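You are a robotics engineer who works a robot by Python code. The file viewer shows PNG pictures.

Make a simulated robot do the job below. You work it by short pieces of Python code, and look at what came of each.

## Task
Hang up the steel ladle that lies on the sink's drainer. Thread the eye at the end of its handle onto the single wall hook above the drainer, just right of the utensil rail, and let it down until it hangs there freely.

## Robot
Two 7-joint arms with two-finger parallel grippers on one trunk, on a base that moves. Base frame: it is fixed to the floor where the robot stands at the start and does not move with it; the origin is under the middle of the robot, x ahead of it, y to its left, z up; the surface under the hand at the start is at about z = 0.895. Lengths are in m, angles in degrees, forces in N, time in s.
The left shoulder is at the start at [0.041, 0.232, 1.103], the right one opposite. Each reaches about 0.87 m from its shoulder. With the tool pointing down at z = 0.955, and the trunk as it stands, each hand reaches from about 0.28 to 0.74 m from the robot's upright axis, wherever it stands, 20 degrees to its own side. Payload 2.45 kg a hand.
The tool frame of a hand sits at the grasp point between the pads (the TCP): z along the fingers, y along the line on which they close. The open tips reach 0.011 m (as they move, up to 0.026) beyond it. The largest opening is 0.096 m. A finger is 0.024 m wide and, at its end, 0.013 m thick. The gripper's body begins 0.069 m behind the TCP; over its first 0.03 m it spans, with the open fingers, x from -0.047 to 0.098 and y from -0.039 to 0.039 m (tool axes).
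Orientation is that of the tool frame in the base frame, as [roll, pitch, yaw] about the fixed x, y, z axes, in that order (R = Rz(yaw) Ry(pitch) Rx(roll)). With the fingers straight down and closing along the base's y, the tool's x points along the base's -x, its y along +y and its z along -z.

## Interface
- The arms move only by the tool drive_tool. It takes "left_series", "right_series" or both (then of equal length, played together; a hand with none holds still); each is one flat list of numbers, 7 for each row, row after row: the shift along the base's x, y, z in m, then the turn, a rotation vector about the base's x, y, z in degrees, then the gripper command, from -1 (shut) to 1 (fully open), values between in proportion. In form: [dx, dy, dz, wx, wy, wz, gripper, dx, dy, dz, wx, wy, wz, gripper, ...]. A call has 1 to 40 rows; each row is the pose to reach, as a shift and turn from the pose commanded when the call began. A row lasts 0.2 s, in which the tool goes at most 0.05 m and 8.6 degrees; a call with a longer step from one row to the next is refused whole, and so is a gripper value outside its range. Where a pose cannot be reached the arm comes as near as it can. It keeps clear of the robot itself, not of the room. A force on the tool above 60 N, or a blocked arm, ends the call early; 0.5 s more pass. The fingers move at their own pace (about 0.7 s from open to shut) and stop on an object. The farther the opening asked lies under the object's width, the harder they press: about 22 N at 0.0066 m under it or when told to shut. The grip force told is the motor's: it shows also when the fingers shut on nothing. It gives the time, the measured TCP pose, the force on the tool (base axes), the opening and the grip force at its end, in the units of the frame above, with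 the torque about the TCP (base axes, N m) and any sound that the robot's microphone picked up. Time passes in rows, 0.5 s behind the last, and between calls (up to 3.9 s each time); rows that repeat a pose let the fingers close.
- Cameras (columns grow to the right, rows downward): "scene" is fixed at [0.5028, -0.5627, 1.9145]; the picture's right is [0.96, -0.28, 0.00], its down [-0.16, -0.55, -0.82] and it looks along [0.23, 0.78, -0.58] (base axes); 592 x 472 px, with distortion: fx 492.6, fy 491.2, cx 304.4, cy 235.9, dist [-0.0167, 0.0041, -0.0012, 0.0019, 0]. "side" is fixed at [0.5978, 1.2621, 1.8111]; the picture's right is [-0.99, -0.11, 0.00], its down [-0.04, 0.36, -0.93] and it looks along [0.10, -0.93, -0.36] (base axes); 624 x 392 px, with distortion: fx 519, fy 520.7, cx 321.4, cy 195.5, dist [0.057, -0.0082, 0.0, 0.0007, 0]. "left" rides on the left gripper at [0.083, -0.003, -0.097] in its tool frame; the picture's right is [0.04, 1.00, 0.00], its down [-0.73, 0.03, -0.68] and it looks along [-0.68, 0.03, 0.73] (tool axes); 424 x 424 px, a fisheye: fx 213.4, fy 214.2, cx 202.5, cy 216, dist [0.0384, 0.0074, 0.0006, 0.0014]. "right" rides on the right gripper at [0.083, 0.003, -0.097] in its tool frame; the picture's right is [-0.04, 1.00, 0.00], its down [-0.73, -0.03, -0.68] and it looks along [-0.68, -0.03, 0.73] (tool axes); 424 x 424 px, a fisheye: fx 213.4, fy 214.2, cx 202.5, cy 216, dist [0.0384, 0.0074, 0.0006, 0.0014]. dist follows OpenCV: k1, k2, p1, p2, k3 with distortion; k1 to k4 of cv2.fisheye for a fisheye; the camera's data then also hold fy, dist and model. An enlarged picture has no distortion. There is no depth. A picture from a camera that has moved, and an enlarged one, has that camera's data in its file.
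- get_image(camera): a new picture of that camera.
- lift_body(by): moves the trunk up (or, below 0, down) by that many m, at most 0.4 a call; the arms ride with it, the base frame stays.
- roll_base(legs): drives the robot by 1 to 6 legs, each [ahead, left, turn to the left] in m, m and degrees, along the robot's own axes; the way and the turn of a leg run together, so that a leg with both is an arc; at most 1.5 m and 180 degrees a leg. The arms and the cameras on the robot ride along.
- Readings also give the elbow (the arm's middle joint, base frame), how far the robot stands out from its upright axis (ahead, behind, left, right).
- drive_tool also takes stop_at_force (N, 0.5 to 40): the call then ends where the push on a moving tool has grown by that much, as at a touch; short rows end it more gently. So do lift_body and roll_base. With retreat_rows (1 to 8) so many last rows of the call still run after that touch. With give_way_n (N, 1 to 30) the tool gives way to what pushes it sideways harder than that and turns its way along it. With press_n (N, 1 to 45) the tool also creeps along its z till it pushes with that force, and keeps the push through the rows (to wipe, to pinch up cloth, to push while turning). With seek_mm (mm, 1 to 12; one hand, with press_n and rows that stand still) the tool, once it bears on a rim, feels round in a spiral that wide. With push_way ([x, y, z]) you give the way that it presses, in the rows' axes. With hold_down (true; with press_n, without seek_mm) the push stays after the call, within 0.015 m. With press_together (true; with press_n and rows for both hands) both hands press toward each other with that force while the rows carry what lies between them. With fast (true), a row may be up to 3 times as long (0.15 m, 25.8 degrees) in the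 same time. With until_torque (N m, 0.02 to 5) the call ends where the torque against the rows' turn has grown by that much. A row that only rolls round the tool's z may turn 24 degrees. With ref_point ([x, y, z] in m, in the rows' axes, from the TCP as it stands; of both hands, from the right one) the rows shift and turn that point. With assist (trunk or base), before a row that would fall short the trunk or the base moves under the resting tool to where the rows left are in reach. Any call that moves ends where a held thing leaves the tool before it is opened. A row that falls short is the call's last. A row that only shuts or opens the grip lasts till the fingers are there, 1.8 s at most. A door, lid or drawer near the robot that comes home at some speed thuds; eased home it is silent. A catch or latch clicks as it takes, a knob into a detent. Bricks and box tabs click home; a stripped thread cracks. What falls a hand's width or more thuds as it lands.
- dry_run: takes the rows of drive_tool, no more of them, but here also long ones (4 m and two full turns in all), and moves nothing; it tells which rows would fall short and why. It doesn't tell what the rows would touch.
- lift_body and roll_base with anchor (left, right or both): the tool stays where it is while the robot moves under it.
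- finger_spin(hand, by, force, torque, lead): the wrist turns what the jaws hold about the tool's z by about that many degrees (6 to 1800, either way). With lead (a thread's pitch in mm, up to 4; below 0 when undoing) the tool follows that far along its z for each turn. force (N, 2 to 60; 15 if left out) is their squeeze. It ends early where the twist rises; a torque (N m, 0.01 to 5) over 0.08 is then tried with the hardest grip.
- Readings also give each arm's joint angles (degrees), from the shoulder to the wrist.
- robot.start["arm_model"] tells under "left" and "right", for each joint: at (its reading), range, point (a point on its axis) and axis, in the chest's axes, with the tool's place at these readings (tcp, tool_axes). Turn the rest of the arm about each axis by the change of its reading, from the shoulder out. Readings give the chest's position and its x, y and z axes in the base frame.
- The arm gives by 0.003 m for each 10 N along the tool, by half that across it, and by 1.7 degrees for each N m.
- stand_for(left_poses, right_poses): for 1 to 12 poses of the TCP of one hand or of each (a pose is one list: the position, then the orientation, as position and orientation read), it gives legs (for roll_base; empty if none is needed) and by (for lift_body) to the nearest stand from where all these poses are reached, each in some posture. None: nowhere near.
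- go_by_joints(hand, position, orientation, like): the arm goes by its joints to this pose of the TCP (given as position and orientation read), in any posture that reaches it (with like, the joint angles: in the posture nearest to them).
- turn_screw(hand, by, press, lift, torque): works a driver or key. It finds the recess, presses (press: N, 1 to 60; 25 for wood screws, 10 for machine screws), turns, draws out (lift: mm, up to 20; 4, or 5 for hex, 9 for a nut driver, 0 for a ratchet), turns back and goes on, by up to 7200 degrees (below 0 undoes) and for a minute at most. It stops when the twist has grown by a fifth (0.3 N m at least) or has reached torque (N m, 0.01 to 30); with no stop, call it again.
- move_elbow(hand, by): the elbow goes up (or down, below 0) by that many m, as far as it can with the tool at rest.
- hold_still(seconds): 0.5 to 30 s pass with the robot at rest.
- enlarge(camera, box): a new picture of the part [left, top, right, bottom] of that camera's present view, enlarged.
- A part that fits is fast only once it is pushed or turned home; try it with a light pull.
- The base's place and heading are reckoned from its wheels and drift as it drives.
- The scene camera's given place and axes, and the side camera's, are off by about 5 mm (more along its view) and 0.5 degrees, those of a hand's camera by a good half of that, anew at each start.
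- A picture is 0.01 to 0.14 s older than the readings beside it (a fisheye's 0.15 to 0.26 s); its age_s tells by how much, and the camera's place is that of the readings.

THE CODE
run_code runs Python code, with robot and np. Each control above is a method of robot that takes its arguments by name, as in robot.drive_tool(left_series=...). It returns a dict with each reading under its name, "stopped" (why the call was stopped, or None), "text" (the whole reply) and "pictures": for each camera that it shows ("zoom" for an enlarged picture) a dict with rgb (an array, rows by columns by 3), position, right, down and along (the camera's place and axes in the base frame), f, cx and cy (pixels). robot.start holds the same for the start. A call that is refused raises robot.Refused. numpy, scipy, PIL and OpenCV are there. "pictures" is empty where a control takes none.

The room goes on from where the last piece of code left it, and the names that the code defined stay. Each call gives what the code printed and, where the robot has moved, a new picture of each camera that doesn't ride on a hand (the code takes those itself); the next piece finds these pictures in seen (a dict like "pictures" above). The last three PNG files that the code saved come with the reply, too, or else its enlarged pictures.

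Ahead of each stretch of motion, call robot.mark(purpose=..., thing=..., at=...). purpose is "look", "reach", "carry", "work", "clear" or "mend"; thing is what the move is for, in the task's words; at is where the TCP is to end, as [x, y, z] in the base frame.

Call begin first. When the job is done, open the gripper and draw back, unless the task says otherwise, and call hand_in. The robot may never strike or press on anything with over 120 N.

Request:
begin()

```text
The code runs in /workdir/runs/start0.
time: 0.0
left_position: [0.4138, 0.2798, 0.9978]
left_orientation: [-180.0, -0.1, -179.9]
left_force: [-0.4, -0.4, 1.0]
left_torque: [0.01, 0.0, 0.02]
left_opening: 0.0959
left_gripper_force: 0.1
left_joint angles: [81.3, 58.3, -52.7, 119.8, 95.6, -115.2, 60.2]
left_elbow: [0.2425, 0.5129, 1.0682]
right_position: [0.491, -0.0959, 0.9983]
right_orientation: [-179.8, -0.1, 179.9]
right_force: [-0.2, 0.0, 0.2]
right_torque: [0.02, 0.03, 0.02]
right_opening: 0.096
right_gripper_force: 0.0
right_joint angles: [93.8, 28.0, -69.7, 98.9, -88.9, 109.4, -109.2]
right_elbow: [0.3611, -0.3681, 1.1007]
trunk travel left (down, up): [-0.272, 0.295]
robot x, y, heading: [0.0002, 0.0001, 0.1]
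stands out: [0.538, 0.275, 0.591, 0.441]
chest position: [0.0261, 0.0012, 1.103]
chest axes: [[0.9943, -0.0001, -0.1062], [0.0, 1.0, -0.0012], [0.1062, 0.0012, 0.9943]]
at 0 s; pictures: scene, side
```

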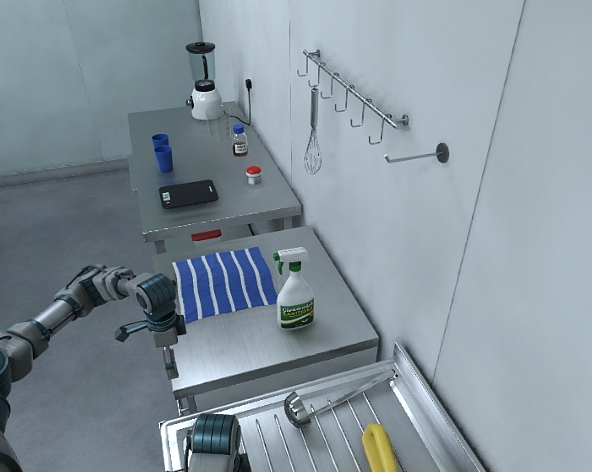

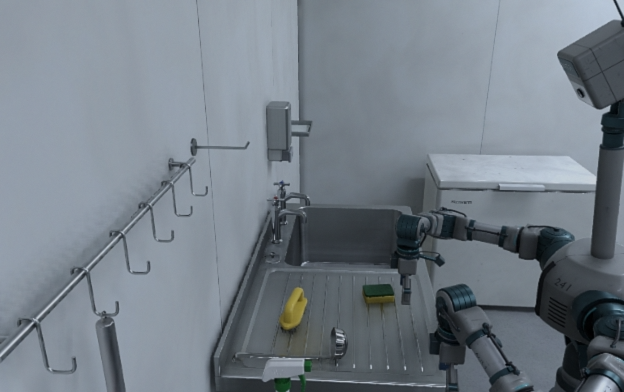

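```python
from PIL import Image
import cv2, json
print(robot.start.keys())
print(robot.start['arm_model'])
P={}
def save(p,name):
    Image.fromarray(p['rgb']).save(name+'.png')
def zoom(cam,box,name):
    r=robot.enlarge(camera=cam,box=box)
    p=r['pictures']['zoom']; P[name]=p; save(p,name)
    print(name,p['rgb'].shape,{k:v for k,v in p.items() if k!='rgb'})
    return p
zoom('scene',[275,340,415,460],'sc_ladle')
zoom('side',[225,300,365,390],'si_ladle')
zoom('scene',[370,120,460,190],'sc_hook')
```

```text
dict_keys(['stopped', 'text', 'time', 'left_position', 'left_orientation', 'left_force', 'left_torque', 'left_opening', 'left_gripper_force', 'left_joint angles', 'left_elbow', 'right_position', 'right_orientation', 'right_force', 'right_torque', 'right_opening', 'right_gripper_force', 'right_joint angles', 'right_elbow', 'trunk travel left (down, up)', 'robot x, y, heading', 'stands out', 'chest position', 'chest axes', 'pictures', 'arm_model'])
{'left': {'at': [81.26, 58.25, -52.71, 119.76, 95.6, -115.2, 60.22], 'range': [[-66.0, 170.0], [-23.0, 147.0], [-147.0, 147.0], [2.0, 144.0], [-164.0, 164.0], [-115.0, 115.0], [-172.0, 172.0]], 'point': [[0.0149, 0.1601, 0.0011], [0.0149, 0.231, 0.0012], [0.0685, 0.3186, -0.0067], [0.2166, 0.5102, -0.01], [0.2823, 0.4466, 0.0433], [0.3686, 0.2773, 0.1448], [0.3746, 0.2774, 0.0901]], 'axis': [[0.0001, -1.0, -0.0012], [0.1476, -0.0012, 0.989], [-0.5203, -0.8505, 0.0766], [0.3922, -0.3177, -0.8633], [-0.4003, 0.786, -0.4711], [-0.8626, -0.4968, -0.096], [-0.1096, -0.0017, 0.994]], 'slides': [False, False, False, False, False, False, False], 'tcp': [0.3912, 0.2777, -0.0606], 'tool_axes': [[-0.994, -0.0001, -0.1096], [-0.0002, 1.0, 0.0017], [0.1096, 0.0017, -0.994]]}, 'right': {'at': [93.81, 27.99, -69.68, 98.87, -88.95, 109.37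, -109.23], 'range': [[-66.0, 170.0], [-23.0, 147.0], [-147.0, 147.0], [2.0, 144.0], [-164.0, 164.0], [-115.0, 115.0], [-172.0, 172.0]], 'point': [[0.015, -0.1628, 0.0007], [0.015, -0.2337, 0.0006], [0.1057, -0.282, 0.007], [0.3299, -0.3696, 0.0334], [0.386, -0.2896, 0.074], [0.4449, -0.0978, 0.1526], [0.4509, -0.0978, 0.0979]], 'axis': [[0.0001, -1.0, -0.0012], [0.0709, 0.0012, -0.9975], [0.8809, -0.4692, 0.0621], [-0.2291, -0.3079, 0.9234], [0.2734, 0.8901, 0.3646], [-0.9383, 0.3302, -0.1027], [0.1092, 0.001, -0.994]], 'slides': [False, False, False, False, False, False, False], 'tcp': [0.4675, -0.0976, -0.0528], 'tool_axes': [[-0.994, 0.0008, -0.1092], [0.0007, 1.0, 0.001], [0.1092, 0.001, -0.994]]}}
sc_ladle (476, 592, 3) {'position': array([ 0.5028, -0.5627,  1.9145]), 'right': array([ 0.9601, -0.2797,  0.    ]), 'down': array([-0.1612, -0.5534, -0.8172]), 'along': array([ 0.2285,  0.7846, -0.5764]), 'f': 1933.4, 'cx': 136.7, 'cy': -410.5, 'age_s': 0.126}
si_ladle (388, 624, 3) {'position': array([0.5978, 1.2621, 1.8111]), 'right': array([-0.9939, -0.1106,  0.    ]), 'down': array([-0.0398,  0.3573, -0.9331]), 'along': array([ 0.1032, -0.9274, -0.3595]), 'f': 2276.1, 'cx': 427.1, 'cy': -455.2, 'age_s': 0.076}
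sc_hook (476, 592, 3) {'position': array([ 0.5028, -0.5627,  1.9145]), 'right': array([ 0.9601, -0.2797,  0.    ]), 'down': array([-0.1612, -0.5534, -0.8172]), 'along': array([ 0.2285,  0.7846, -0.5764]), 'f': 3240.4, 'cx': -431.1, 'cy': 771.5, 'age_s': 0.126}
at 0 s; pictures: sc_ladle.png, si_ladle.png, sc_hook.png
```

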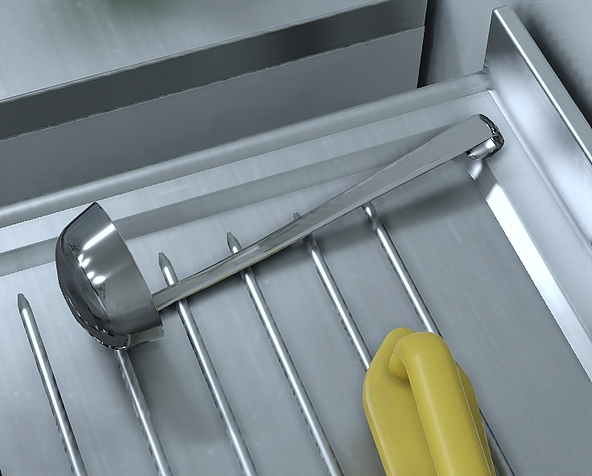

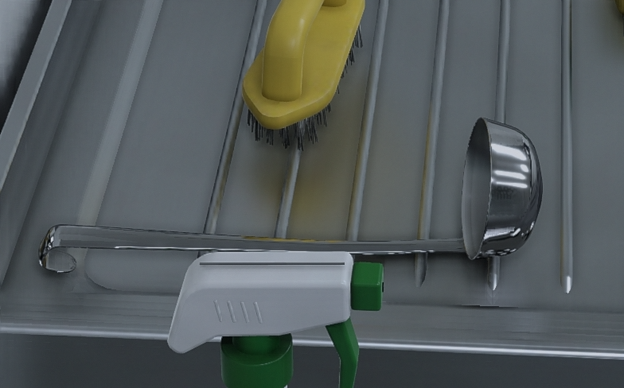

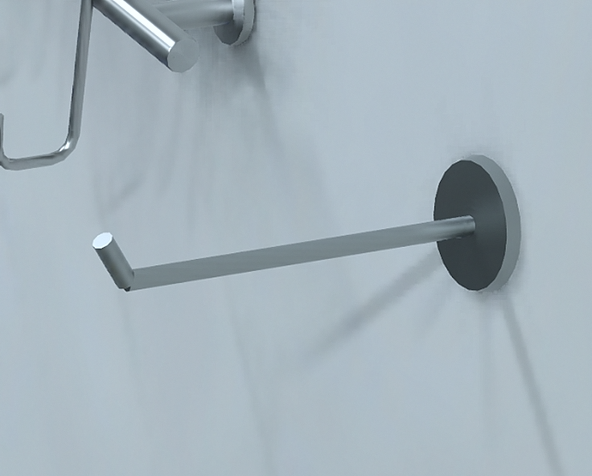

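```python
zoom('scene',[375,358,407,386],'sc_eye')
zoom('side',[228,345,260,369],'si_eye')
zoom('side',[180,125,260,170],'si_hook')
```

```text
sc_eye (476, 592, 3) {'position': array([ 0.5028, -0.5627,  1.9145]), 'right': array([ 0.9601, -0.2797,  0.    ]), 'down': array([-0.1612, -0.5534, -0.8172]), 'along': array([ 0.2285,  0.7846, -0.5764]), 'f': 7488.1, 'cx': -1021.3, 'cy': -1841.7, 'age_s': 0.126}
si_eye (388, 624, 3) {'position': array([0.5978, 1.2621, 1.8111]), 'right': array([-0.9939, -0.1106,  0.    ]), 'down': array([-0.0398,  0.3573, -0.9331]), 'along': array([ 0.1032, -0.9274, -0.3595]), 'f': 8208.8, 'cx': 1528.7, 'cy': -2335.0, 'age_s': 0.076}
si_hook (388, 624, 3) {'position': array([0.5978, 1.2621, 1.8111]), 'right': array([-0.9939, -0.1106,  0.    ]), 'down': array([-0.0398,  0.3573, -0.9331]), 'along': array([ 0.1032, -0.9274, -0.3595]), 'f': 4067.1, 'cx': 1104.1, 'cy': 567.9, 'age_s': 0.076}
at 0 s; pictures: sc_eye.png, si_eye.png, si_hook.png
```

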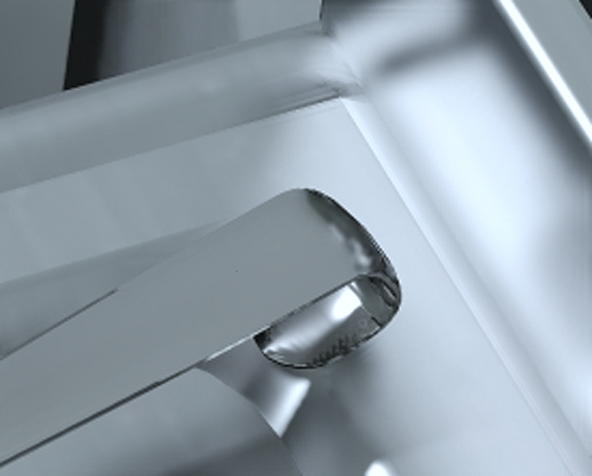

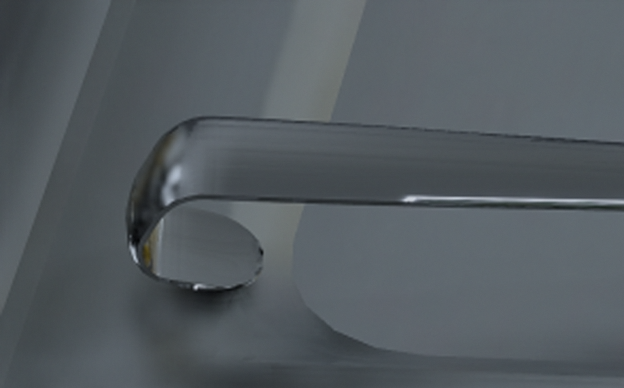

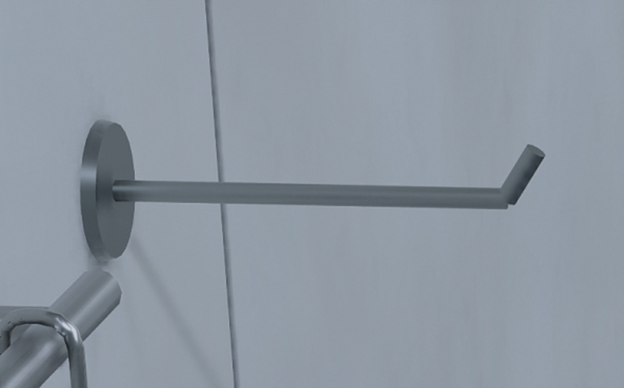

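```python
for c in ['left','right']:
    r=robot.get_image(camera=c); p=r['pictures'][c]; P[c+'0']=p
    Image.fromarray(p['rgb']).resize((848,848),Image.LANCZOS).save(c+'0.png')
    print({k:v for k,v in p.items() if k!='rgb'})
print({k:v for k,v in robot.start['pictures']['scene'].items() if k!='rgb'})
```

```text
{'position': array([0.3303, 0.277 , 1.0954]), 'right': array([-0.0391,  0.9992, -0.0022]), 'down': array([0.735 , 0.0302, 0.6774]), 'along': array([ 0.677 ,  0.0249, -0.7356]), 'f': 213.4, 'cx': 202.5, 'cy': 216.0, 'fy': 214.2, 'dist': array([0.0384, 0.0074, 0.0006, 0.0014]), 'model': 'fisheye', 'age_s': 0.228}
{'position': array([ 0.4079, -0.0914,  1.0948]), 'right': array([ 0.0409,  0.9992, -0.0014]), 'down': array([ 0.7351, -0.0291,  0.6773]), 'along': array([ 0.6767, -0.0288, -0.7356]), 'f': 213.4, 'cx': 202.5, 'cy': 216.0, 'fy': 214.2, 'dist': array([0.0384, 0.0074, 0.0006, 0.0014]), 'model': 'fisheye', 'age_s': 0.236}
{'position': array([ 0.5028, -0.5627,  1.9145]), 'right': array([ 0.9601, -0.2797,  0.    ]), 'down': array([-0.1612, -0.5534, -0.8172]), 'along': array([ 0.2285,  0.7846, -0.5764]), 'f': 492.6, 'cx': 304.4, 'cy': 235.9, 'fy': 491.2, 'dist': array([-0.0167,  0.0041, -0.0012,  0.0019,  0.    ]), 'model': 'radial', 'age_s': 0.126}
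at 0 s; pictures: left0.png, right0.png
```

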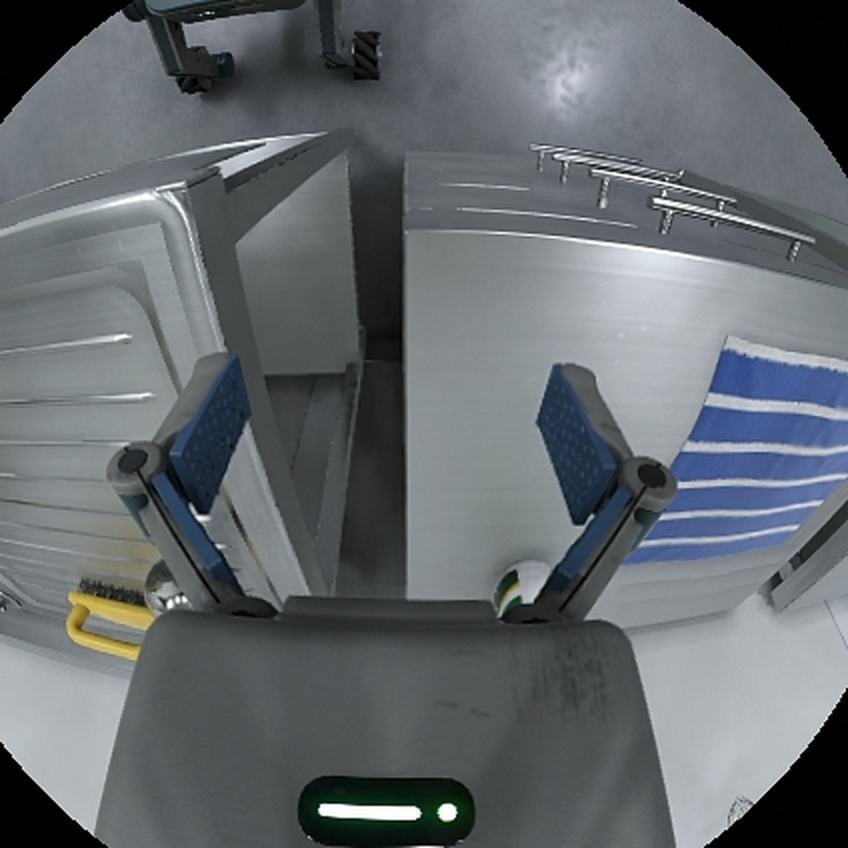

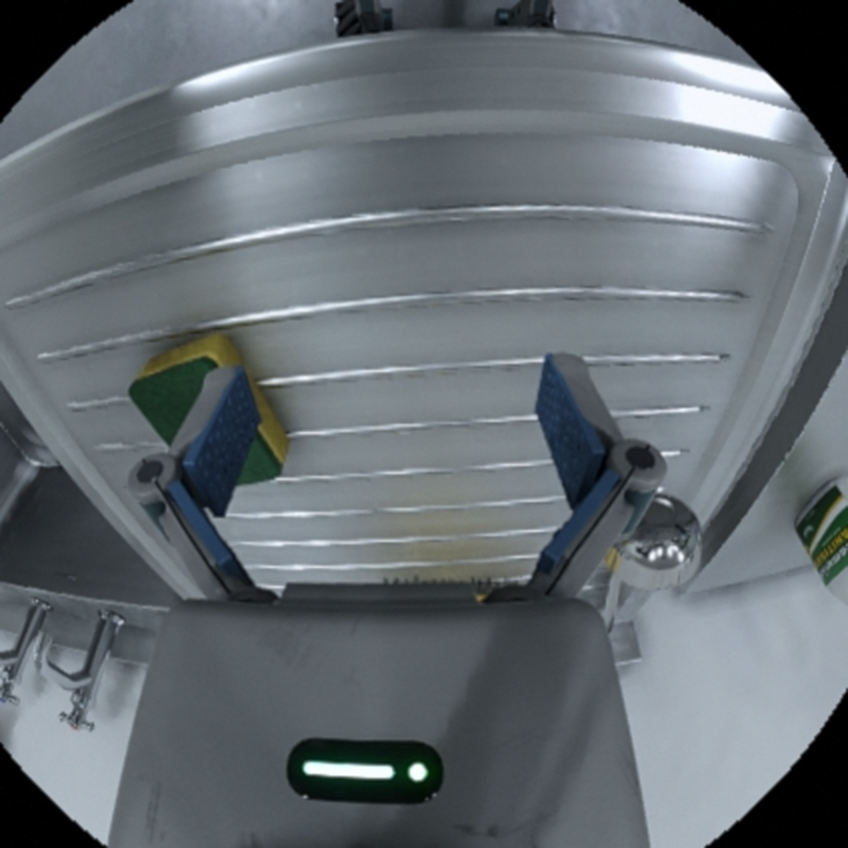

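```python
def ray(p,u,v):
    if p.get('model')=='fisheye':
        K=np.array([[p['f'],0,p['cx']],[0,p['fy'],p['cy']],[0,0,1]])
        x,y=cv2.fisheye.undistortPoints(np.array([[[u,v]]],float),K,np.array(p['dist'],float))[0,0]
    elif p.get('model')=='radial':
        K=np.array([[p['f'],0,p['cx']],[0,p['fy'],p['cy']],[0,0,1]])
        x,y=cv2.undistortPoints(np.array([[[u,v]]],float),K,np.array(p['dist'],float))[0,0]
    else:
        x=(u-p['cx'])/p['f']; y=(v-p['cy'])/p['f']
    d=np.array(p['right'])*x+np.array(p['down'])*y+np.array(p['along'])
    return np.array(p['position'],float),d/np.linalg.norm(d)
def proj(p,X):
    X=np.array(X,float)-p['position']
    c=np.array([X@p['right'],X@p['down'],X@p['along']])
    if p.get('model')=='fisheye':
        K=np.array([[p['f'],0,p['cx']],[0,p['fy'],p['cy']],[0,0,1]])
        return cv2.fisheye.projectPoints(c.reshape(1,1,3),np.zeros(3),np.zeros(3),K,np.array(p['dist'],float))[0][0,0]
    if p.get('model')=='radial':
        K=np.array([[p['f'],0,p['cx']],[0,p['fy'],p['cy']],[0,0,1]])
        return cv2.projectPoints(c.reshape(1,1,3),np.zeros(3),np.zeros(3),K,np.array(p['dist'],float))[0][0,0]
    return np.array([p['cx']+p['f']*c[0]/c[2],p['cy']+p['f']*c[1]/c[2]])
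def tri(*obs):
    A=np.zeros((3,3));b=np.zeros(3);rs=[]
    for n,u,v in obs:
        o,d=ray(P[n],u,v); M=np.eye(3)-np.outer(d,d);A+=M;b+=M@o;rs.append((o,d,M))
    X=np.linalg.solve(A,b)
    return X,[np.round((M@(o-X))*1000,1) for o,d,M in rs]
def plane(n,u,v,ax,val):
    o,d=ray(P[n],u,v); return o+d*(val-o[ax])/d[ax]
np.set_printoptions(precision=4,suppress=True)
print('hook tip',tri(('sc_hook',102,240),('si_hook',536,150)))
print('hook bend',tri(('sc_hook',127,281),('si_hook',507,199)))
print('hook root',tri(('sc_hook',471,224),('si_hook',117,190)))
print('handle/bowl',tri(('sc_ladle',155,301),('si_ladle',464,245)))
print('eye near top',tri(('sc_eye',365,275),('si_eye',200,118)))
print('eye far top',tri(('sc_eye',297,189),('si_eye',195,196)))
zoom('scene',[280,385,325,432],'sc_bowl')
zoom('side',[315,322,360,365],'si_bowl')
zoom('side',[380,200,480,320],'si_hand')
```

```text
hook tip (array([0.8766, 0.1889, 1.5132]), [array([0.4, 0. , 0.4]), array([-0.4, -0. , -0.4])])
hook bend (array([0.8857, 0.1892, 1.499 ]), [array([ 0.5, -0. ,  0.5]), array([-0.5,  0. , -0.5])])
hook root (array([0.9966, 0.1937, 1.4996]), [array([0.5, 0. , 0.6]), array([-0.5, -0. , -0.6])])
handle/bowl (array([0.7062, 0.1063, 0.8995]), [array([ 2.8, -0.1,  0.5]), array([-2.8,  0.1, -0.5])])
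eye near top (array([0.9473, 0.1456, 0.9227]), [array([-1.2,  0. , -0.5]), array([ 1.2, -0. ,  0.5])])
eye far top (array([0.9435, 0.1651, 0.9225]), [array([-0.7,  0. , -0.3]), array([ 0.7, -0. ,  0.3])])
sc_bowl (476, 592, 3) {'position': array([ 0.5028, -0.5627,  1.9145]), 'right': array([ 0.9601, -0.2797,  0.    ]), 'down': array([-0.1612, -0.5534, -0.8172]), 'along': array([ 0.2285,  0.7846, -0.5764]), 'f': 4921.1, 'cx': 316.2, 'cy': -1497.2, 'age_s': 0.126}
si_bowl (388, 624, 3) {'position': array([0.5978, 1.2621, 1.8111]), 'right': array([-0.9939, -0.1106,  0.    ]), 'down': array([-0.0398,  0.3573, -0.9331]), 'along': array([ 0.1032, -0.9274, -0.3595]), 'f': 4759.8, 'cx': 165.0, 'cy': -1152.0, 'age_s': 0.076}
si_hand (388, 624, 3) {'position': array([0.5978, 1.2621, 1.8111]), 'right': array([-0.9939, -0.1106,  0.    ]), 'down': array([-0.0398,  0.3573, -0.9331]), 'along': array([ 0.1032, -0.9274, -0.3595]), 'f': 1691.6, 'cx': -40.1, 'cy': -14.5, 'age_s': 0.076}
at 0 s; pictures: sc_bowl.png, si_bowl.png, si_hand.png
```

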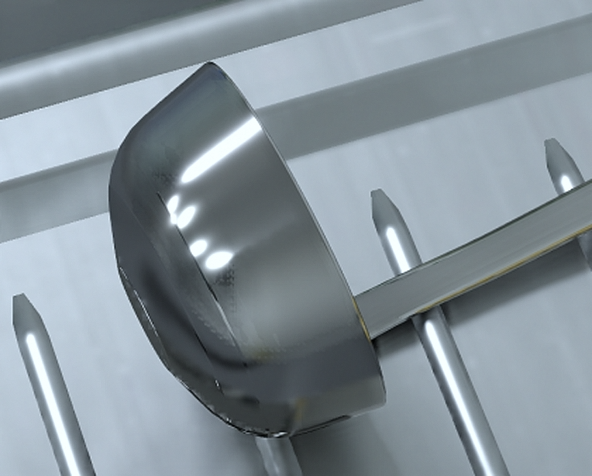

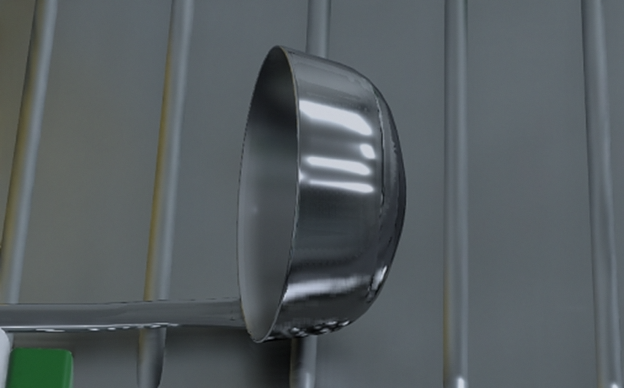

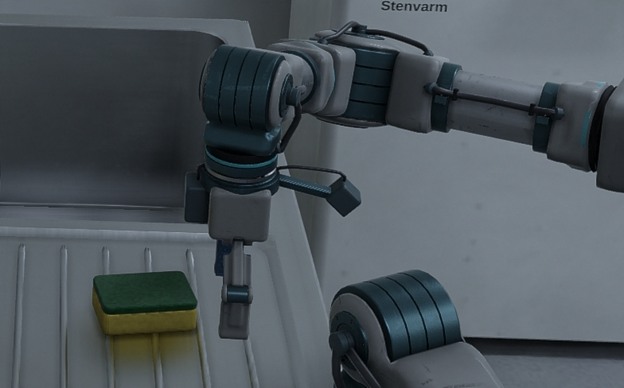

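```python
from scipy.spatial.transform import Rotation as Rot
P['scene0']=robot.start['pictures']['scene'];P['side0']=robot.start['pictures']['side']
print('sink front-left corner',plane('scene0',160,423,2,0.91), plane('left0',218/2,168/2,2,0.91), tri(('scene0',160,423),('left0',218/2,168/2)))
print('wheel',plane('left0',368/2,80/2,2,0.05),plane('left0',195/2,92/2,2,0.05),plane('right0',360/2,30/2,2,0.05))
print('cabinet front corner',tri(('scene0',174,392),('left0',405/2,230/2)))
def eul(R): return list(Rot.from_matrix(R).as_euler('xyz',degrees=True))
def Rxz(x,z):
    x=np.array(x,float);z=np.array(z,float);z/=np.linalg.norm(z);x-=z*(x@z);x/=np.linalg.norm(x)
    return np.column_stack([x,np.cross(z,x),z])
h=np.array([np.cos(np.radians(11.5)),np.sin(np.radians(11.5)),0])
for tilt in [0,15,30]:
    t=np.radians(tilt)
    Rg=Rxz(-h,np.array([0,0,-1])*np.cos(t)+h*np.sin(t))
    g=[0.79,0.123,0.905]+eul(Rg)
    for hand,s in [('right',1),('left',-1)]:
        Rh=Rxz([0,0,-1],[0,s*np.cos(t),np.sin(t)])
        hp=[[x,0.19,1.35]+eul(Rh) for x in (0.85,0.92)]
        for nm,ps in [('grasp',[g]),('hang',hp),('both',[g]+hp)]:
            r=robot.stand_for(**{hand+'_poses':ps})
            print(tilt,hand,nm,r['text'].replace('\n',' | ') if r else r)
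```

```text
sink front-left corner [0.3709 0.1768 0.91  ] [0.3531 0.1983 0.91  ] (array([0.3619, 0.1908, 0.8891]), [array([6.3, 1.4, 0.2]), array([-6.3, -1.4, -0.2])])
wheel [0.2744 0.1932 0.05  ] [ 0.2694 -0.2038  0.05  ] [ 0.2326 -0.1796  0.05  ]
cabinet front corner (array([0.3995, 0.2817, 0.8732]), [array([5.7, 2.7, 1.6]), array([-5.7, -2.7, -1.6])])
solution.py:74: UserWarning: Gimbal lock detected. Setting third angle to zero since it is not possible to uniquely determine all angles.
0 right grasp legs: [[0.075, 0.15, 0.0], [0.0, 0.0, 60.0]] | by: 0.0
0 right hang legs: [[0.15, 0.0, 0.0], [0.0, 0.0, 90.0]] | by: 0.2
0 right both legs: [[0.15, 0.0, 0.0], [0.0, 0.0, 90.0]] | by: 0.2
0 left grasp legs: [[0.075, 0.0, 0.0], [0.0, 0.0, -60.0]] | by: 0.0
0 left hang legs: [[0.15, 0.3, 0.0], [0.0, 0.0, -90.0]] | by: 0.2
0 left both legs: [[0.15, 0.3, 0.0], [0.0, 0.0, -90.0]] | by: 0.2
15 right grasp legs: [[0.0, 0.075, 0.0], [0.0, 0.0, 60.0]] | by: 0.0
15 right hang legs: [[0.15, 0.0, 0.0], [0.0, 0.0, 90.0]] | by: 0.2
15 right both legs: [[0.15, 0.0, 0.0], [0.0, 0.0, 90.0]] | by: 0.1
15 left grasp legs: [[0.075, -0.075, 0.0], [0.0, 0.0, -15.0]] | by: -0.1
15 left hang legs: [[0.15, 0.3, 0.0], [0.0, 0.0, -90.0]] | by: 0.2
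15 left both legs: [[0.15, 0.3, 0.0], [0.0, 0.0, -90.0]] | by: 0.1
30 right grasp legs: [[0.075, 0.15, 0.0], [0.0, 0.0, 15.0]] | by: -0.1
30 right hang legs: [[0.15, 0.0, 0.0], [0.0, 0.0, 90.0]] | by: 0.1
30 right both legs: [[0.15, 0.0, 0.0], [0.0, 0.0, 90.0]] | by: 0.1
30 left grasp legs: [[0.075, -0.075, 0.0], [0.0, 0.0, -15.0]] | by: 0.0
30 left hang legs: [[0.15, 0.3, 0.0], [0.0, 0.0, -90.0]] | by: 0.1
30 left both legs: [[0.15, 0.3, 0.0], [0.0, 0.0, -90.0]] | by: 0.1
at 0 s; pictures: scene, side
```

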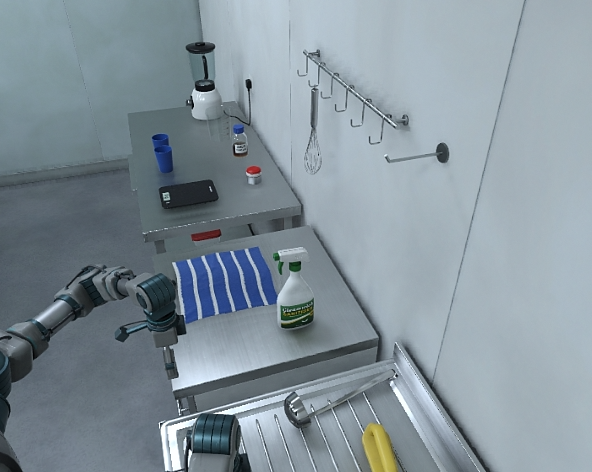

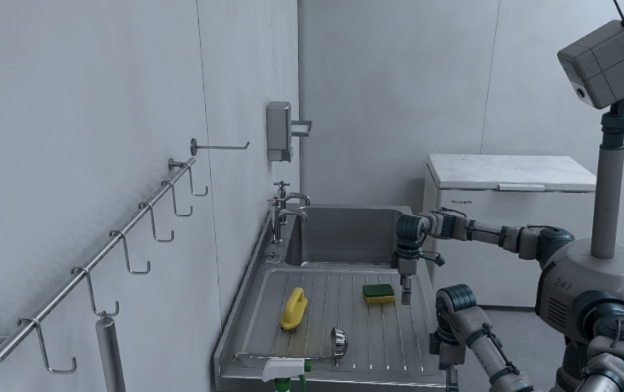

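```python
zoom('left',[55,0,215,110],'l_base')
zoom('left',[100,50,215,300],'l_under')
zoom('right',[150,0,300,50],'r_base')
```

```text
l_base (424, 424, 3) {'position': array([0.3303, 0.277 , 1.0954]), 'right': array([-0.0391,  0.9992, -0.0022]), 'down': array([0.735 , 0.0302, 0.6774]), 'along': array([ 0.677 ,  0.0249, -0.7356]), 'f': 190.3, 'cx': 407.8, 'cy': 407.8, 'age_s': 0.228}
l_under (424, 424, 3) {'position': array([0.3303, 0.277 , 1.0954]), 'right': array([-0.0391,  0.9992, -0.0022]), 'down': array([0.735 , 0.0302, 0.6774]), 'along': array([ 0.677 ,  0.0249, -0.7356]), 'f': 287.8, 'cx': 293.4, 'cy': 296.3, 'age_s': 0.228}
r_base (424, 424, 3) {'position': array([ 0.4079, -0.0914,  1.0948]), 'right': array([ 0.0409,  0.9992, -0.0014]), 'down': array([ 0.7351, -0.0291,  0.6773]), 'along': array([ 0.6767, -0.0288, -0.7356]), 'f': 391.8, 'cx': 141.8, 'cy': 708.6, 'age_s': 0.236}
at 0 s; pictures: l_base.png, l_under.png, r_base.png
```

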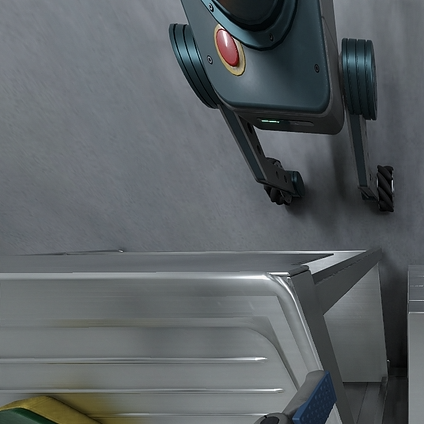

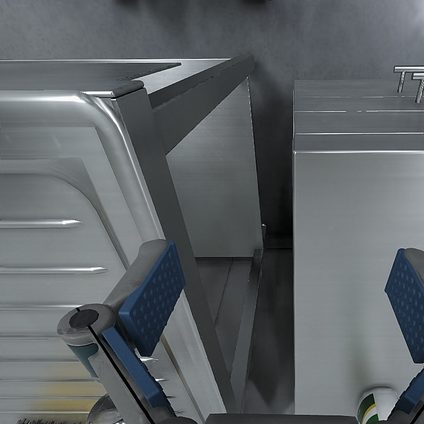

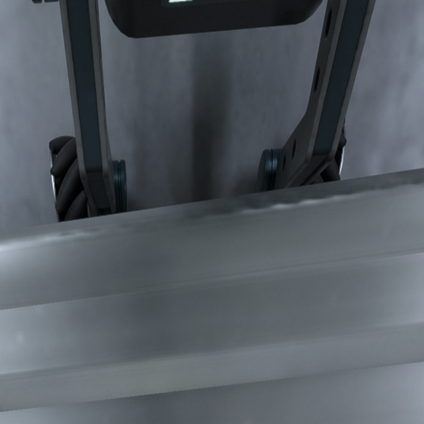

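```python
zoom('side',[380,150,624,392],'si_body')
zoom('scene',[0,230,300,472],'sc_body')
zoom('scene',[140,360,260,472],'sc_corner')
```

```text
si_body (388, 624, 3) {'position': array([0.5978, 1.2621, 1.8111]), 'right': array([-0.9939, -0.1106,  0.    ]), 'down': array([-0.0398,  0.3573, -0.9331]), 'along': array([ 0.1032, -0.9274, -0.3595]), 'f': 841.6, 'cx': 112.1, 'cy': 73.4, 'age_s': 0.076}
sc_body (476, 592, 3) {'position': array([ 0.5028, -0.5627,  1.9145]), 'right': array([ 0.9601, -0.2797,  0.    ]), 'down': array([-0.1612, -0.5534, -0.8172]), 'along': array([ 0.2285,  0.7846, -0.5764]), 'f': 953.4, 'cx': 599.1, 'cy': 11.4, 'age_s': 0.126}
sc_corner (476, 592, 3) {'position': array([ 0.5028, -0.5627,  1.9145]), 'right': array([ 0.9601, -0.2797,  0.    ]), 'down': array([-0.1612, -0.5534, -0.8172]), 'along': array([ 0.2285,  0.7846, -0.5764]), 'f': 2056.9, 'cx': 735.5, 'cy': -521.2, 'age_s': 0.126}
at 0 s; pictures: si_body.png, sc_body.png, sc_corner.png
```

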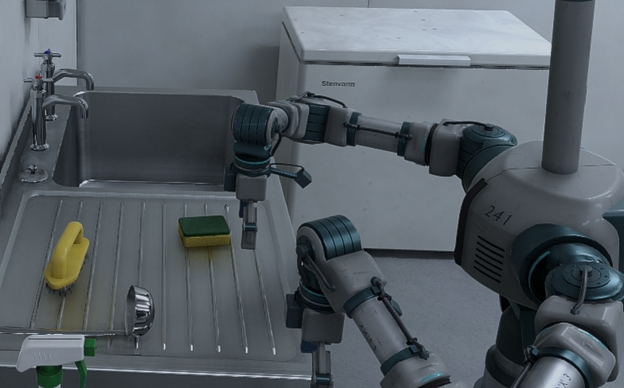

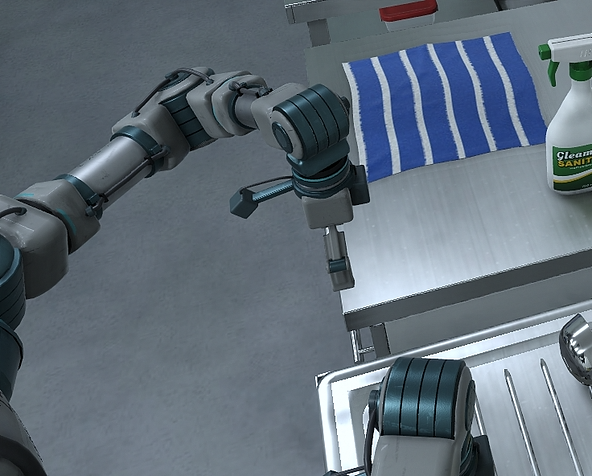

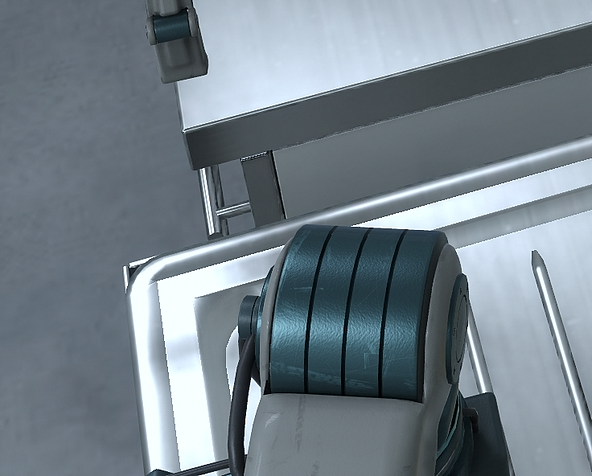

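```python
for nm,u,v in [('Lwheel front outer',394,211),('Lwheel rear outer',392,165),('Lwheel front inner',379,211),('Rwheel front',284,205),('Rwheel outer',268,195)]:
    print(nm,plane('l_base',u,v,2,0.06))
print('leg foot',plane('l_base',381,250,2,0.0),plane('l_base',381,250,2,0.1))
print('sink top corner',plane('l_base',309,265,2,0.89),plane('l_base',0,272,2,0.9),plane('l_base',270,272,2,0.9))
print('corner tri',tri(('l_under',143,82),('sc_corner',124,266)))
print('cab tri',tri(('l_under',294,152),('sc_corner',184,130)))
print('right cam front edge',[plane('r_base',u,v,2,0.9) for u,v in [(0,238),(423,171)]])
print('bottle top',tri(('scene0',305,251),('side0',264,377)))
print('brush end',tri(('sc_ladle',397,329),('si_ladle',272,118)))
print('rail end',tri(('sc_hook',182,55),('si_hook',105,283)))
print('bowl top',tri(('sc_bowl',262,122),('si_bowl',297,95)))
print(robot.start['text'])
```

```text
Lwheel front outer [0.2724 0.2202 0.06  ]
Lwheel rear outer [0.1636 0.2145 0.06  ]
Lwheel front inner [0.2746 0.1634 0.06  ]
Rwheel front [ 0.2728 -0.1904  0.06  ]
Rwheel outer [ 0.2496 -0.2387  0.06  ]
leg foot [0.392 0.158 0.   ] [0.3863 0.1689 0.1   ]
sink top corner [0.3544 0.1916 0.89  ] [ 0.3683 -0.067   0.9   ] [0.3593 0.1614 0.9   ]
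corner tri (array([0.3607, 0.1919, 0.8899]), [array([-5.4, -1.2, -0.2]), array([5.4, 1.2, 0.2])])
cab tri (array([0.3983, 0.282 , 0.879 ]), [array([-5.5, -2.6, -1.6]), array([5.5, 2.6, 1.6])])
right cam front edge [array([ 0.3801, -0.1361,  0.9   ]), array([ 0.3725, -0.0062,  0.9   ])]
bottle top (array([0.8006, 0.4556, 1.116 ]), [array([ 0.4, -0. ,  0.1]), array([-0.4,  0. , -0.1])])
brush end (array([0.8339, 0.0313, 0.9286]), [array([-2.5,  0.1, -0.8]), array([ 2.5, -0.1,  0.8])])
rail end (array([0.9583, 0.3108, 1.5092]), [array([0.5, 0. , 0.5]), array([-0.5, -0. , -0.5])])
bowl top (array([0.6866, 0.1082, 0.9781]), [array([-1.1,  0. , -0.2]), array([ 1.1, -0. ,  0.2])])
time: 0.0
left_position: [0.4138, 0.2798, 0.9978]
left_orientation: [-180.0, -0.1, -179.9]
left_force: [-0.4, -0.4, 1.0]
left_torque: [0.01, 0.0, 0.02]
left_opening: 0.0959
left_gripper_force: 0.1
left_joint angles: [81.3, 58.3, -52.7, 119.8, 95.6, -115.2, 60.2]
left_elbow: [0.2425, 0.5129, 1.0682]
right_position: [0.491, -0.0959, 0.9983]
right_orientation: [-179.8, -0.1, 179.9]
right_force: [-0.2, 0.0, 0.2]
right_torque: [0.02, 0.03, 0.02]
right_opening: 0.096
right_gripper_force: 0.0
right_joint angles: [93.8, 28.0, -69.7, 98.9, -88.9, 109.4, -109.2]
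right_elbow: [0.3611, -0.3681, 1.1007]
trunk travel left (down, up): [-0.272, 0.295]
robot x, y, heading: [0.0002, 0.0001, 0.1]
stands out: [0.538, 0.275, 0.591, 0.441]
chest position: [0.0261, 0.0012, 1.103]
chest axes: [[0.9943, -0.0001, -0.1062], [0.0, 1.0, -0.0012], [0.1062, 0.0012, 0.9943]]
at 0 s; pictures: none, as the robot has not moved
```

```python
zoom('scene',[310,385,365,428],'sc_mid')
zoom('side',[275,338,335,376],'si_mid')
for n in ['sc_mid','si_mid']:
    Image.fromarray(P[n]['rgb']).resize((P[n]['rgb'].shape[1]*2,P[n]['rgb'].shape[0]*2),Image.LANCZOS).save(n+'.png')
print(proj(P['si_hand'],P['right0']['position']),proj(P['si_hand'],[0.491,-0.0959+0.055,0.9983-0.011]))
```

```text
sc_mid (476, 592, 3) {'position': array([ 0.5028, -0.5627,  1.9145]), 'right': array([ 0.9601, -0.2797,  0.    ]), 'down': array([-0.1612, -0.5534, -0.8172]), 'along': array([ 0.2285,  0.7846, -0.5764]), 'f': 5291.1, 'cx': -59.2, 'cy': -1605.3, 'age_s': 0.126}
si_mid (388, 624, 3) {'position': array([0.5978, 1.2621, 1.8111]), 'right': array([-0.9939, -0.1106,  0.    ]), 'down': array([-0.0398,  0.3573, -0.9331]), 'along': array([ 0.1032, -0.9274, -0.3595]), 'f': 5395.8, 'cx': 481.8, 'cy': -1470.0, 'age_s': 0.076}
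[343.3201 203.3945] [243.3483 333.6389]
at 0 s; pictures: sc_mid.png, si_mid.png
```

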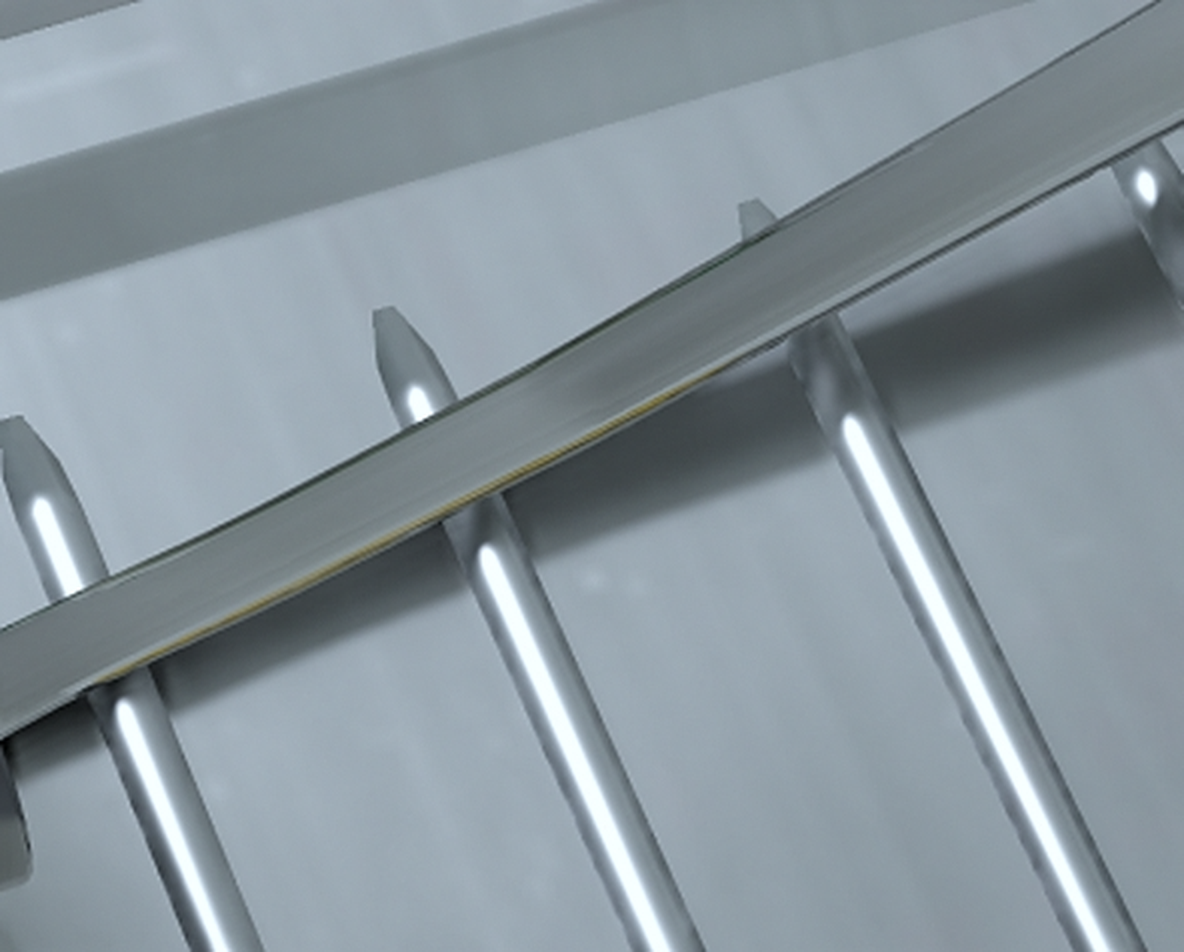

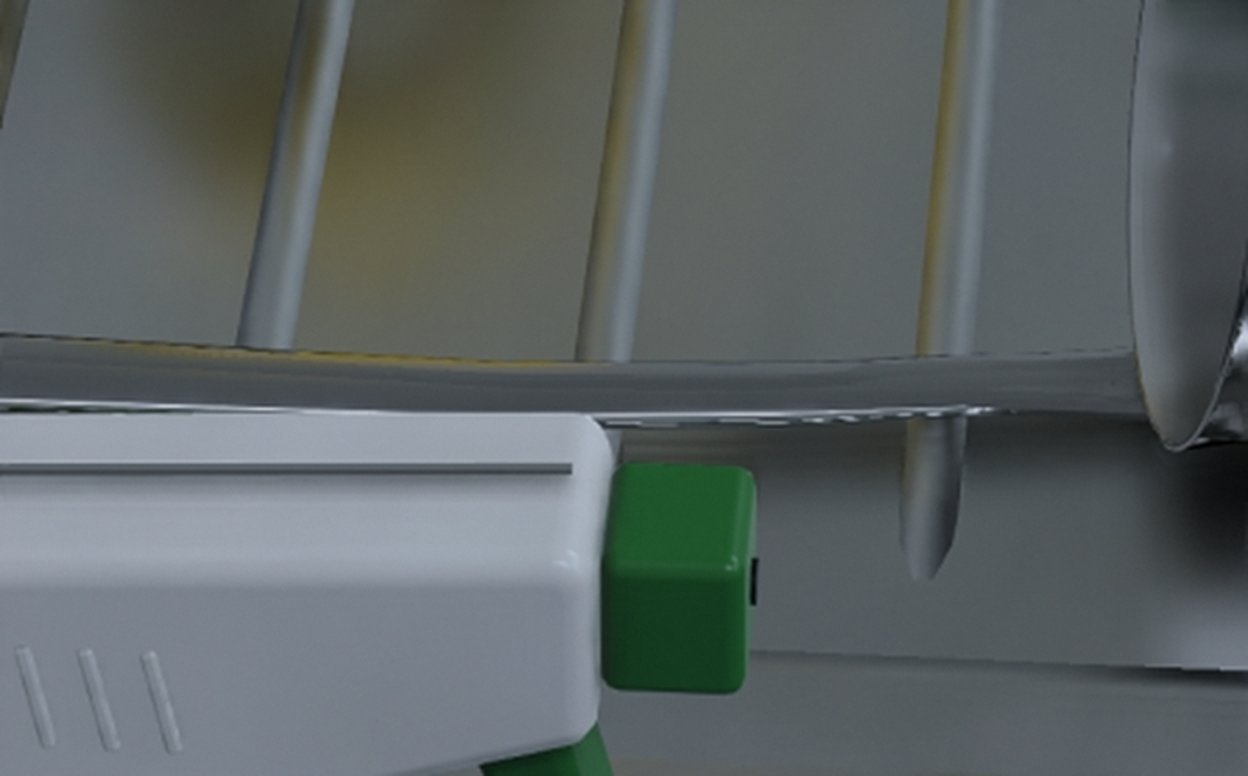

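```python
def match(n1,pts1,n2,pts2,s1=1,s2=1):
    pts2=np.array(pts2,float)/s2; out=[]
    dense=np.concatenate([np.linspace(a,b,60) for a,b in zip(pts2[:-1],pts2[1:])])
    for u,v in np.array(pts1,float)/s1:
        best=min((( np.linalg.norm(r[0]),X) for X,r in (tri((n1,u,v),(n2,a,b)) for a,b in dense)),key=lambda t:t[0])
        out.append(best)
    return out
near=match('sc_mid',[(0,735),(140,663),(300,588),(480,497),(660,398),(830,308),(1000,215),(1184,120)],'si_mid',[(0,335),(240,347),(450,359),(620,362),(800,359),(970,354),(1130,349)],2,2)
far=match('sc_mid',[(0,630),(110,580),(270,503),(455,403),(620,315),(775,224),(950,124),(1160,0)],'si_mid',[(0,401),(300,409),(450,417),(620,422),(800,418),(970,411),(1140,413)],2,2)
for a,b in zip(near,far): print(a,b)
print('rib tip',tri(('sc_mid',5,209),('si_mid',462,289)))
print('rib tips', tri(('sc_ladle',22,294),('si_ladle',568,293)),tri(('sc_ladle',162,253),('si_ladle',420,287)))
zt=tri(('sc_mid',5,209),('si_mid',462,289))[0][2]
for u,v in [(385,308),(750,201)]: print(plane('sc_mid',u/2,v/2,2,zt))
for u,v in [(125,715),(230,950),(488,560),(672,950),(850,420),(1105,950),(1147,180)]: print('rib',plane('sc_mid',u/2,v/2,2,zt+0.002))
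```

```text
(np.float64(0.0), array([0.7094, 0.1004, 0.8986])) (np.float64(0.0), array([0.7131, 0.1131, 0.8984]))
(np.float64(0.0), array([0.7265, 0.1042, 0.8994])) (np.float64(0.0), array([0.7265, 0.1154, 0.899 ]))
(np.float64(0.1), array([0.7462, 0.108 , 0.8999])) (np.float64(0.0), array([0.7464, 0.1195, 0.8995]))
(np.float64(0.1), array([0.7688, 0.1126, 0.9011])) (np.float64(0.0), array([0.7699, 0.1249, 0.9011]))
(np.float64(0.0), array([0.7915, 0.1176, 0.9034])) (np.float64(0.1), array([0.791 , 0.1292, 0.9034]))
(np.float64(0.0), array([0.813 , 0.1216, 0.9061])) (np.float64(0.0), array([0.8109, 0.1336, 0.9064]))
(np.float64(0.1), array([0.8349, 0.1259, 0.909 ])) (np.float64(0.0), array([0.8339, 0.1388, 0.9093]))
(np.float64(4.431703961232068), array([0.8539, 0.1289, 0.9125])) (np.float64(7.279423054061359), array([0.8537, 0.1431, 0.9145]))
rib tip (array([0.7253, 0.1423, 0.8937]), [array([-2.2,  0.1, -0.4]), array([ 2.2, -0.1,  0.4])])
rib tips (array([0.6359, 0.1375, 0.8936]), [array([-1.3,  0.1, -0.1]), array([ 1.3, -0.1,  0.1])]) (array([0.7255, 0.1418, 0.8934]), [array([-1.3,  0.1, -0.2]), array([ 1.3, -0.1,  0.2])])
[0.7683 0.1442 0.8937]
[0.8131 0.1462 0.8937]
rib [0.7238 0.1009 0.8957]
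rib [0.7261 0.0704 0.8957]
rib [0.7683 0.1083 0.8957]
rib [0.7716 0.0571 0.8957]
rib [0.8132 0.1141 0.8957]
rib [0.8162 0.0441 0.8957]
rib [0.8573 0.1348 0.8957]
at 0 s; pictures: none, as the robot has not moved
```

```python
from scipy.optimize import least_squares
from scipy.spatial.transform import Slerp
import warnings; warnings.filterwarnings('ignore')
AM=robot.start['arm_model']['right']
q0=np.array(AM['at']);rng=np.array(AM['range']);pts=np.array(AM['point']);axs=np.array(AM['axis']);axs/=np.linalg.norm(axs,axis=1)[:,None]
def fk(q):
    R=np.eye(3);t=np.zeros(3);J=[]
    for i in range(7):
        J.append((R@pts[i]+t,R@axs[i]))
        Ri=Rot.from_rotvec(axs[i]*np.radians(q[i]-q0[i])).as_matrix()
        t=R@(pts[i]-Ri@pts[i])+t;R=R@Ri
    return R@np.array(AM['tcp'])+t,R@np.array(AM['tool_axes']).T,J
def chest(bx,by,hd,lift):
    pitch=6.1 if lift<0.05 else 0; cx=0.026 if lift<0.05 else 0
    Rz=Rot.from_euler('z',hd,degrees=True).as_matrix()
    return np.array([bx,by,0])+Rz@np.array([cx,0,1.103+lift]),Rz@Rot.from_euler('y',pitch,degrees=True).as_matrix()
def ik(q,p,R,C):
    p=C[1].T@(p-C[0]);R=C[1].T@R;q=q.copy()
    for it in range(30):
        pp,RR,J=fk(q)
        e=np.r_[p-pp,0.3*Rot.from_matrix(R@RR.T).as_rotvec()]
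        if np.linalg.norm(e)<1e-4:break
        Jm=np.array([np.r_[np.cross(a,pp-o),0.3*a] for o,a in J]).T
        q=np.clip(q+np.degrees(Jm.T@np.linalg.solve(Jm@Jm.T+1e-4*np.eye(6),e)),rng[:,0],rng[:,1])
    return q,np.linalg.norm(e),C[1]@fk(q)[2][3][0]+C[0]
def follow(q,C,p1,R1,n=20):
    p,R,_=fk(q);p=C[1]@p+C[0];R=C[1]@R
    sl=Slerp([0,1],Rot.from_matrix([R,R1]));em=0
    for s in np.linspace(0,1,n)[1:]:
        q,e,el=ik(q,p+(np.array(p1)-p)*s,sl(s).as_matrix(),C);em=max(em,e)
    return q,em,el
yaw=11.75
h=np.array([np.cos(np.radians(yaw)),np.sin(np.radians(yaw)),0])
Rg=Rxz(-h,[0,0,-1])
Rh=Rot.from_euler('z',2.3,degrees=True).as_matrix()@Rxz([0,0,-1],[0,np.cos(0.07),np.sin(0.07)])
for b in [(0.11,-0.15,90),(0.11,-0.05,90),(0.11,0.0,90),(0.11,0.08,90),(0.08,0,80)]:
    C=chest(*b,0)
    q,e,el=follow(q0,C,[0.78,0.123,1.0],Rg);print(b);
    q,e,el=follow(q,C,[0.78,0.123,0.922],Rg);print('  grasp',q.round(),round(e,4),el)
    for lift in (0.15,0.25):
        C=chest(*b,lift)
        q2,e,el=follow(q,C,[0.83,0.16,1.355],Rh);print('  pre',lift,q2.round(),round(e,4),el)
        q2,e,el=follow(q2,C,[0.92,0.165,1.335],Rh);print('  hang',lift,q2.round(),round(e,4),el)
zoom('left',[200,0,380,130],'l_back')
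print([plane('left0',u,v,2,0) for u,v in [(230,0),(280,0),(330,0),(380,40)]])
```

```text
(0.11, -0.15, 90)
  grasp [  82.  107.  -76.   94.  -86.   90. -115.] 0.0 [ 0.6801 -0.1792  1.1271]
  pre 0.15 [ 170.  122. -103.   91.  -83.   68. -172.] 0.214 [ 0.6514 -0.1544  1.0999]
  hang 0.15 [ 170.  114. -107.   67.  -77.   69. -172.] 0.3066 [ 0.6687 -0.1457  1.1398]
  pre 0.25 [ 170.  134. -105.   94.  -84.   68. -172.] 0.2677 [ 0.609  -0.1645  1.1358]
  hang 0.25 [ 170.  126. -107.   70.  -79.   69. -172.] 0.3522 [ 0.6384 -0.1564  1.1763]
(0.11, -0.05, 90)
  grasp [  87.  123.  -82.  104.  -85.   89. -121.] 0.0 [ 0.6485 -0.1669  1.1318]
  pre 0.15 [ 170.  124.  -86.   93.  -83.   85. -172.] 0.2082 [ 0.6435 -0.0655  1.0867]
  hang 0.15 [ 170.  116.  -88.   68.  -82.   86. -172.] 0.2966 [ 0.6653 -0.0571  1.1319]
  pre 0.25 [ 170.  137.  -88.   96.  -83.   85. -172.] 0.2622 [ 0.5981 -0.0751  1.1247]
  hang 0.25 [ 170.  127.  -89.   70.  -83.   85. -172.] 0.3431 [ 0.6352 -0.0664  1.1727]
(0.11, 0.0, 90)
  grasp [  90.  130.  -84.  106.  -86.   90. -125.] 0.0 [ 0.6257 -0.1554  1.1261]
  pre 0.15 [ 170.  124.  -78.   92.  -83.   93. -172.] 0.206 [ 0.6442 -0.0195  1.0886]
  hang 0.15 [ 170.  115.  -78.   66.  -85.   94. -172.] 0.2963 [ 0.6666 -0.0115  1.1364]
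  pre 0.25 [ 170.  137.  -80.   95.  -83.   93. -172.] 0.2596 [ 0.5991 -0.0292  1.1266]
  hang 0.25 [ 170.  126.  -80.   68.  -85.   93. -172.] 0.3427 [ 0.6377 -0.0203  1.1775]
(0.11, 0.08, 90)
  grasp [  95.  141.  -85.  108.  -88.   94. -134.] 0.0 [ 0.5834 -0.1265  1.1079]
  pre 0.15 [ 170.  121.  -64.   88.  -83.  107. -172.] 0.2032 [0.6521 0.0562 1.105 ]
  hang 0.15 [ 166.  112.  -59.   59.  -90.  107. -172.] 0.3045 [0.672  0.055  1.1572]
  pre 0.25 [ 170.  134.  -66.   91.  -83.  107. -172.] 0.256 [0.6105 0.0462 1.1412]
  hang 0.25 [ 170.  122.  -64.   61.  -90.  108. -172.] 0.3515 [0.6493 0.0551 1.1995]
(0.08, 0, 80)
  grasp [  83.  112.  -78.   98.  -85.   89. -126.] 0.0 [ 0.624  -0.1545  1.1311]
  pre 0.15 [ 170.  121. -101.   86.  -76.   79. -172.] 0.2456 [ 0.6146 -0.0992  1.1047]
  hang 0.15 [ 170.  112. -107.   60.  -71.   78. -172.] 0.3413 [ 0.636  -0.0909  1.1537]
  pre 0.25 [ 170.  134. -101.   89.  -79.   80. -172.] 0.2952 [ 0.5722 -0.1026  1.1403]
  hang 0.25 [ 170.  124. -106.   63.  -75.   79. -172.] 0.383 [ 0.6067 -0.0977  1.1889]
l_back (424, 424, 3) {'position': array([0.3303, 0.277 , 1.0954]), 'right': array([-0.0391,  0.9992, -0.0022]), 'down': array([0.735 , 0.0302, 0.6774]), 'along': array([ 0.677 ,  0.0249, -0.7356]), 'f': 196.2, 'cx': 3.1, 'cy': 420.4, 'age_s': 0.228}
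[array([0.0751, 0.3831, 0.    ]), array([0.0393, 0.6042, 0.    ]), array([-0.0264,  0.8459,  0.    ]), array([0.0716, 1.1812, 0.    ])]
at 0 s; pictures: l_back.png
```

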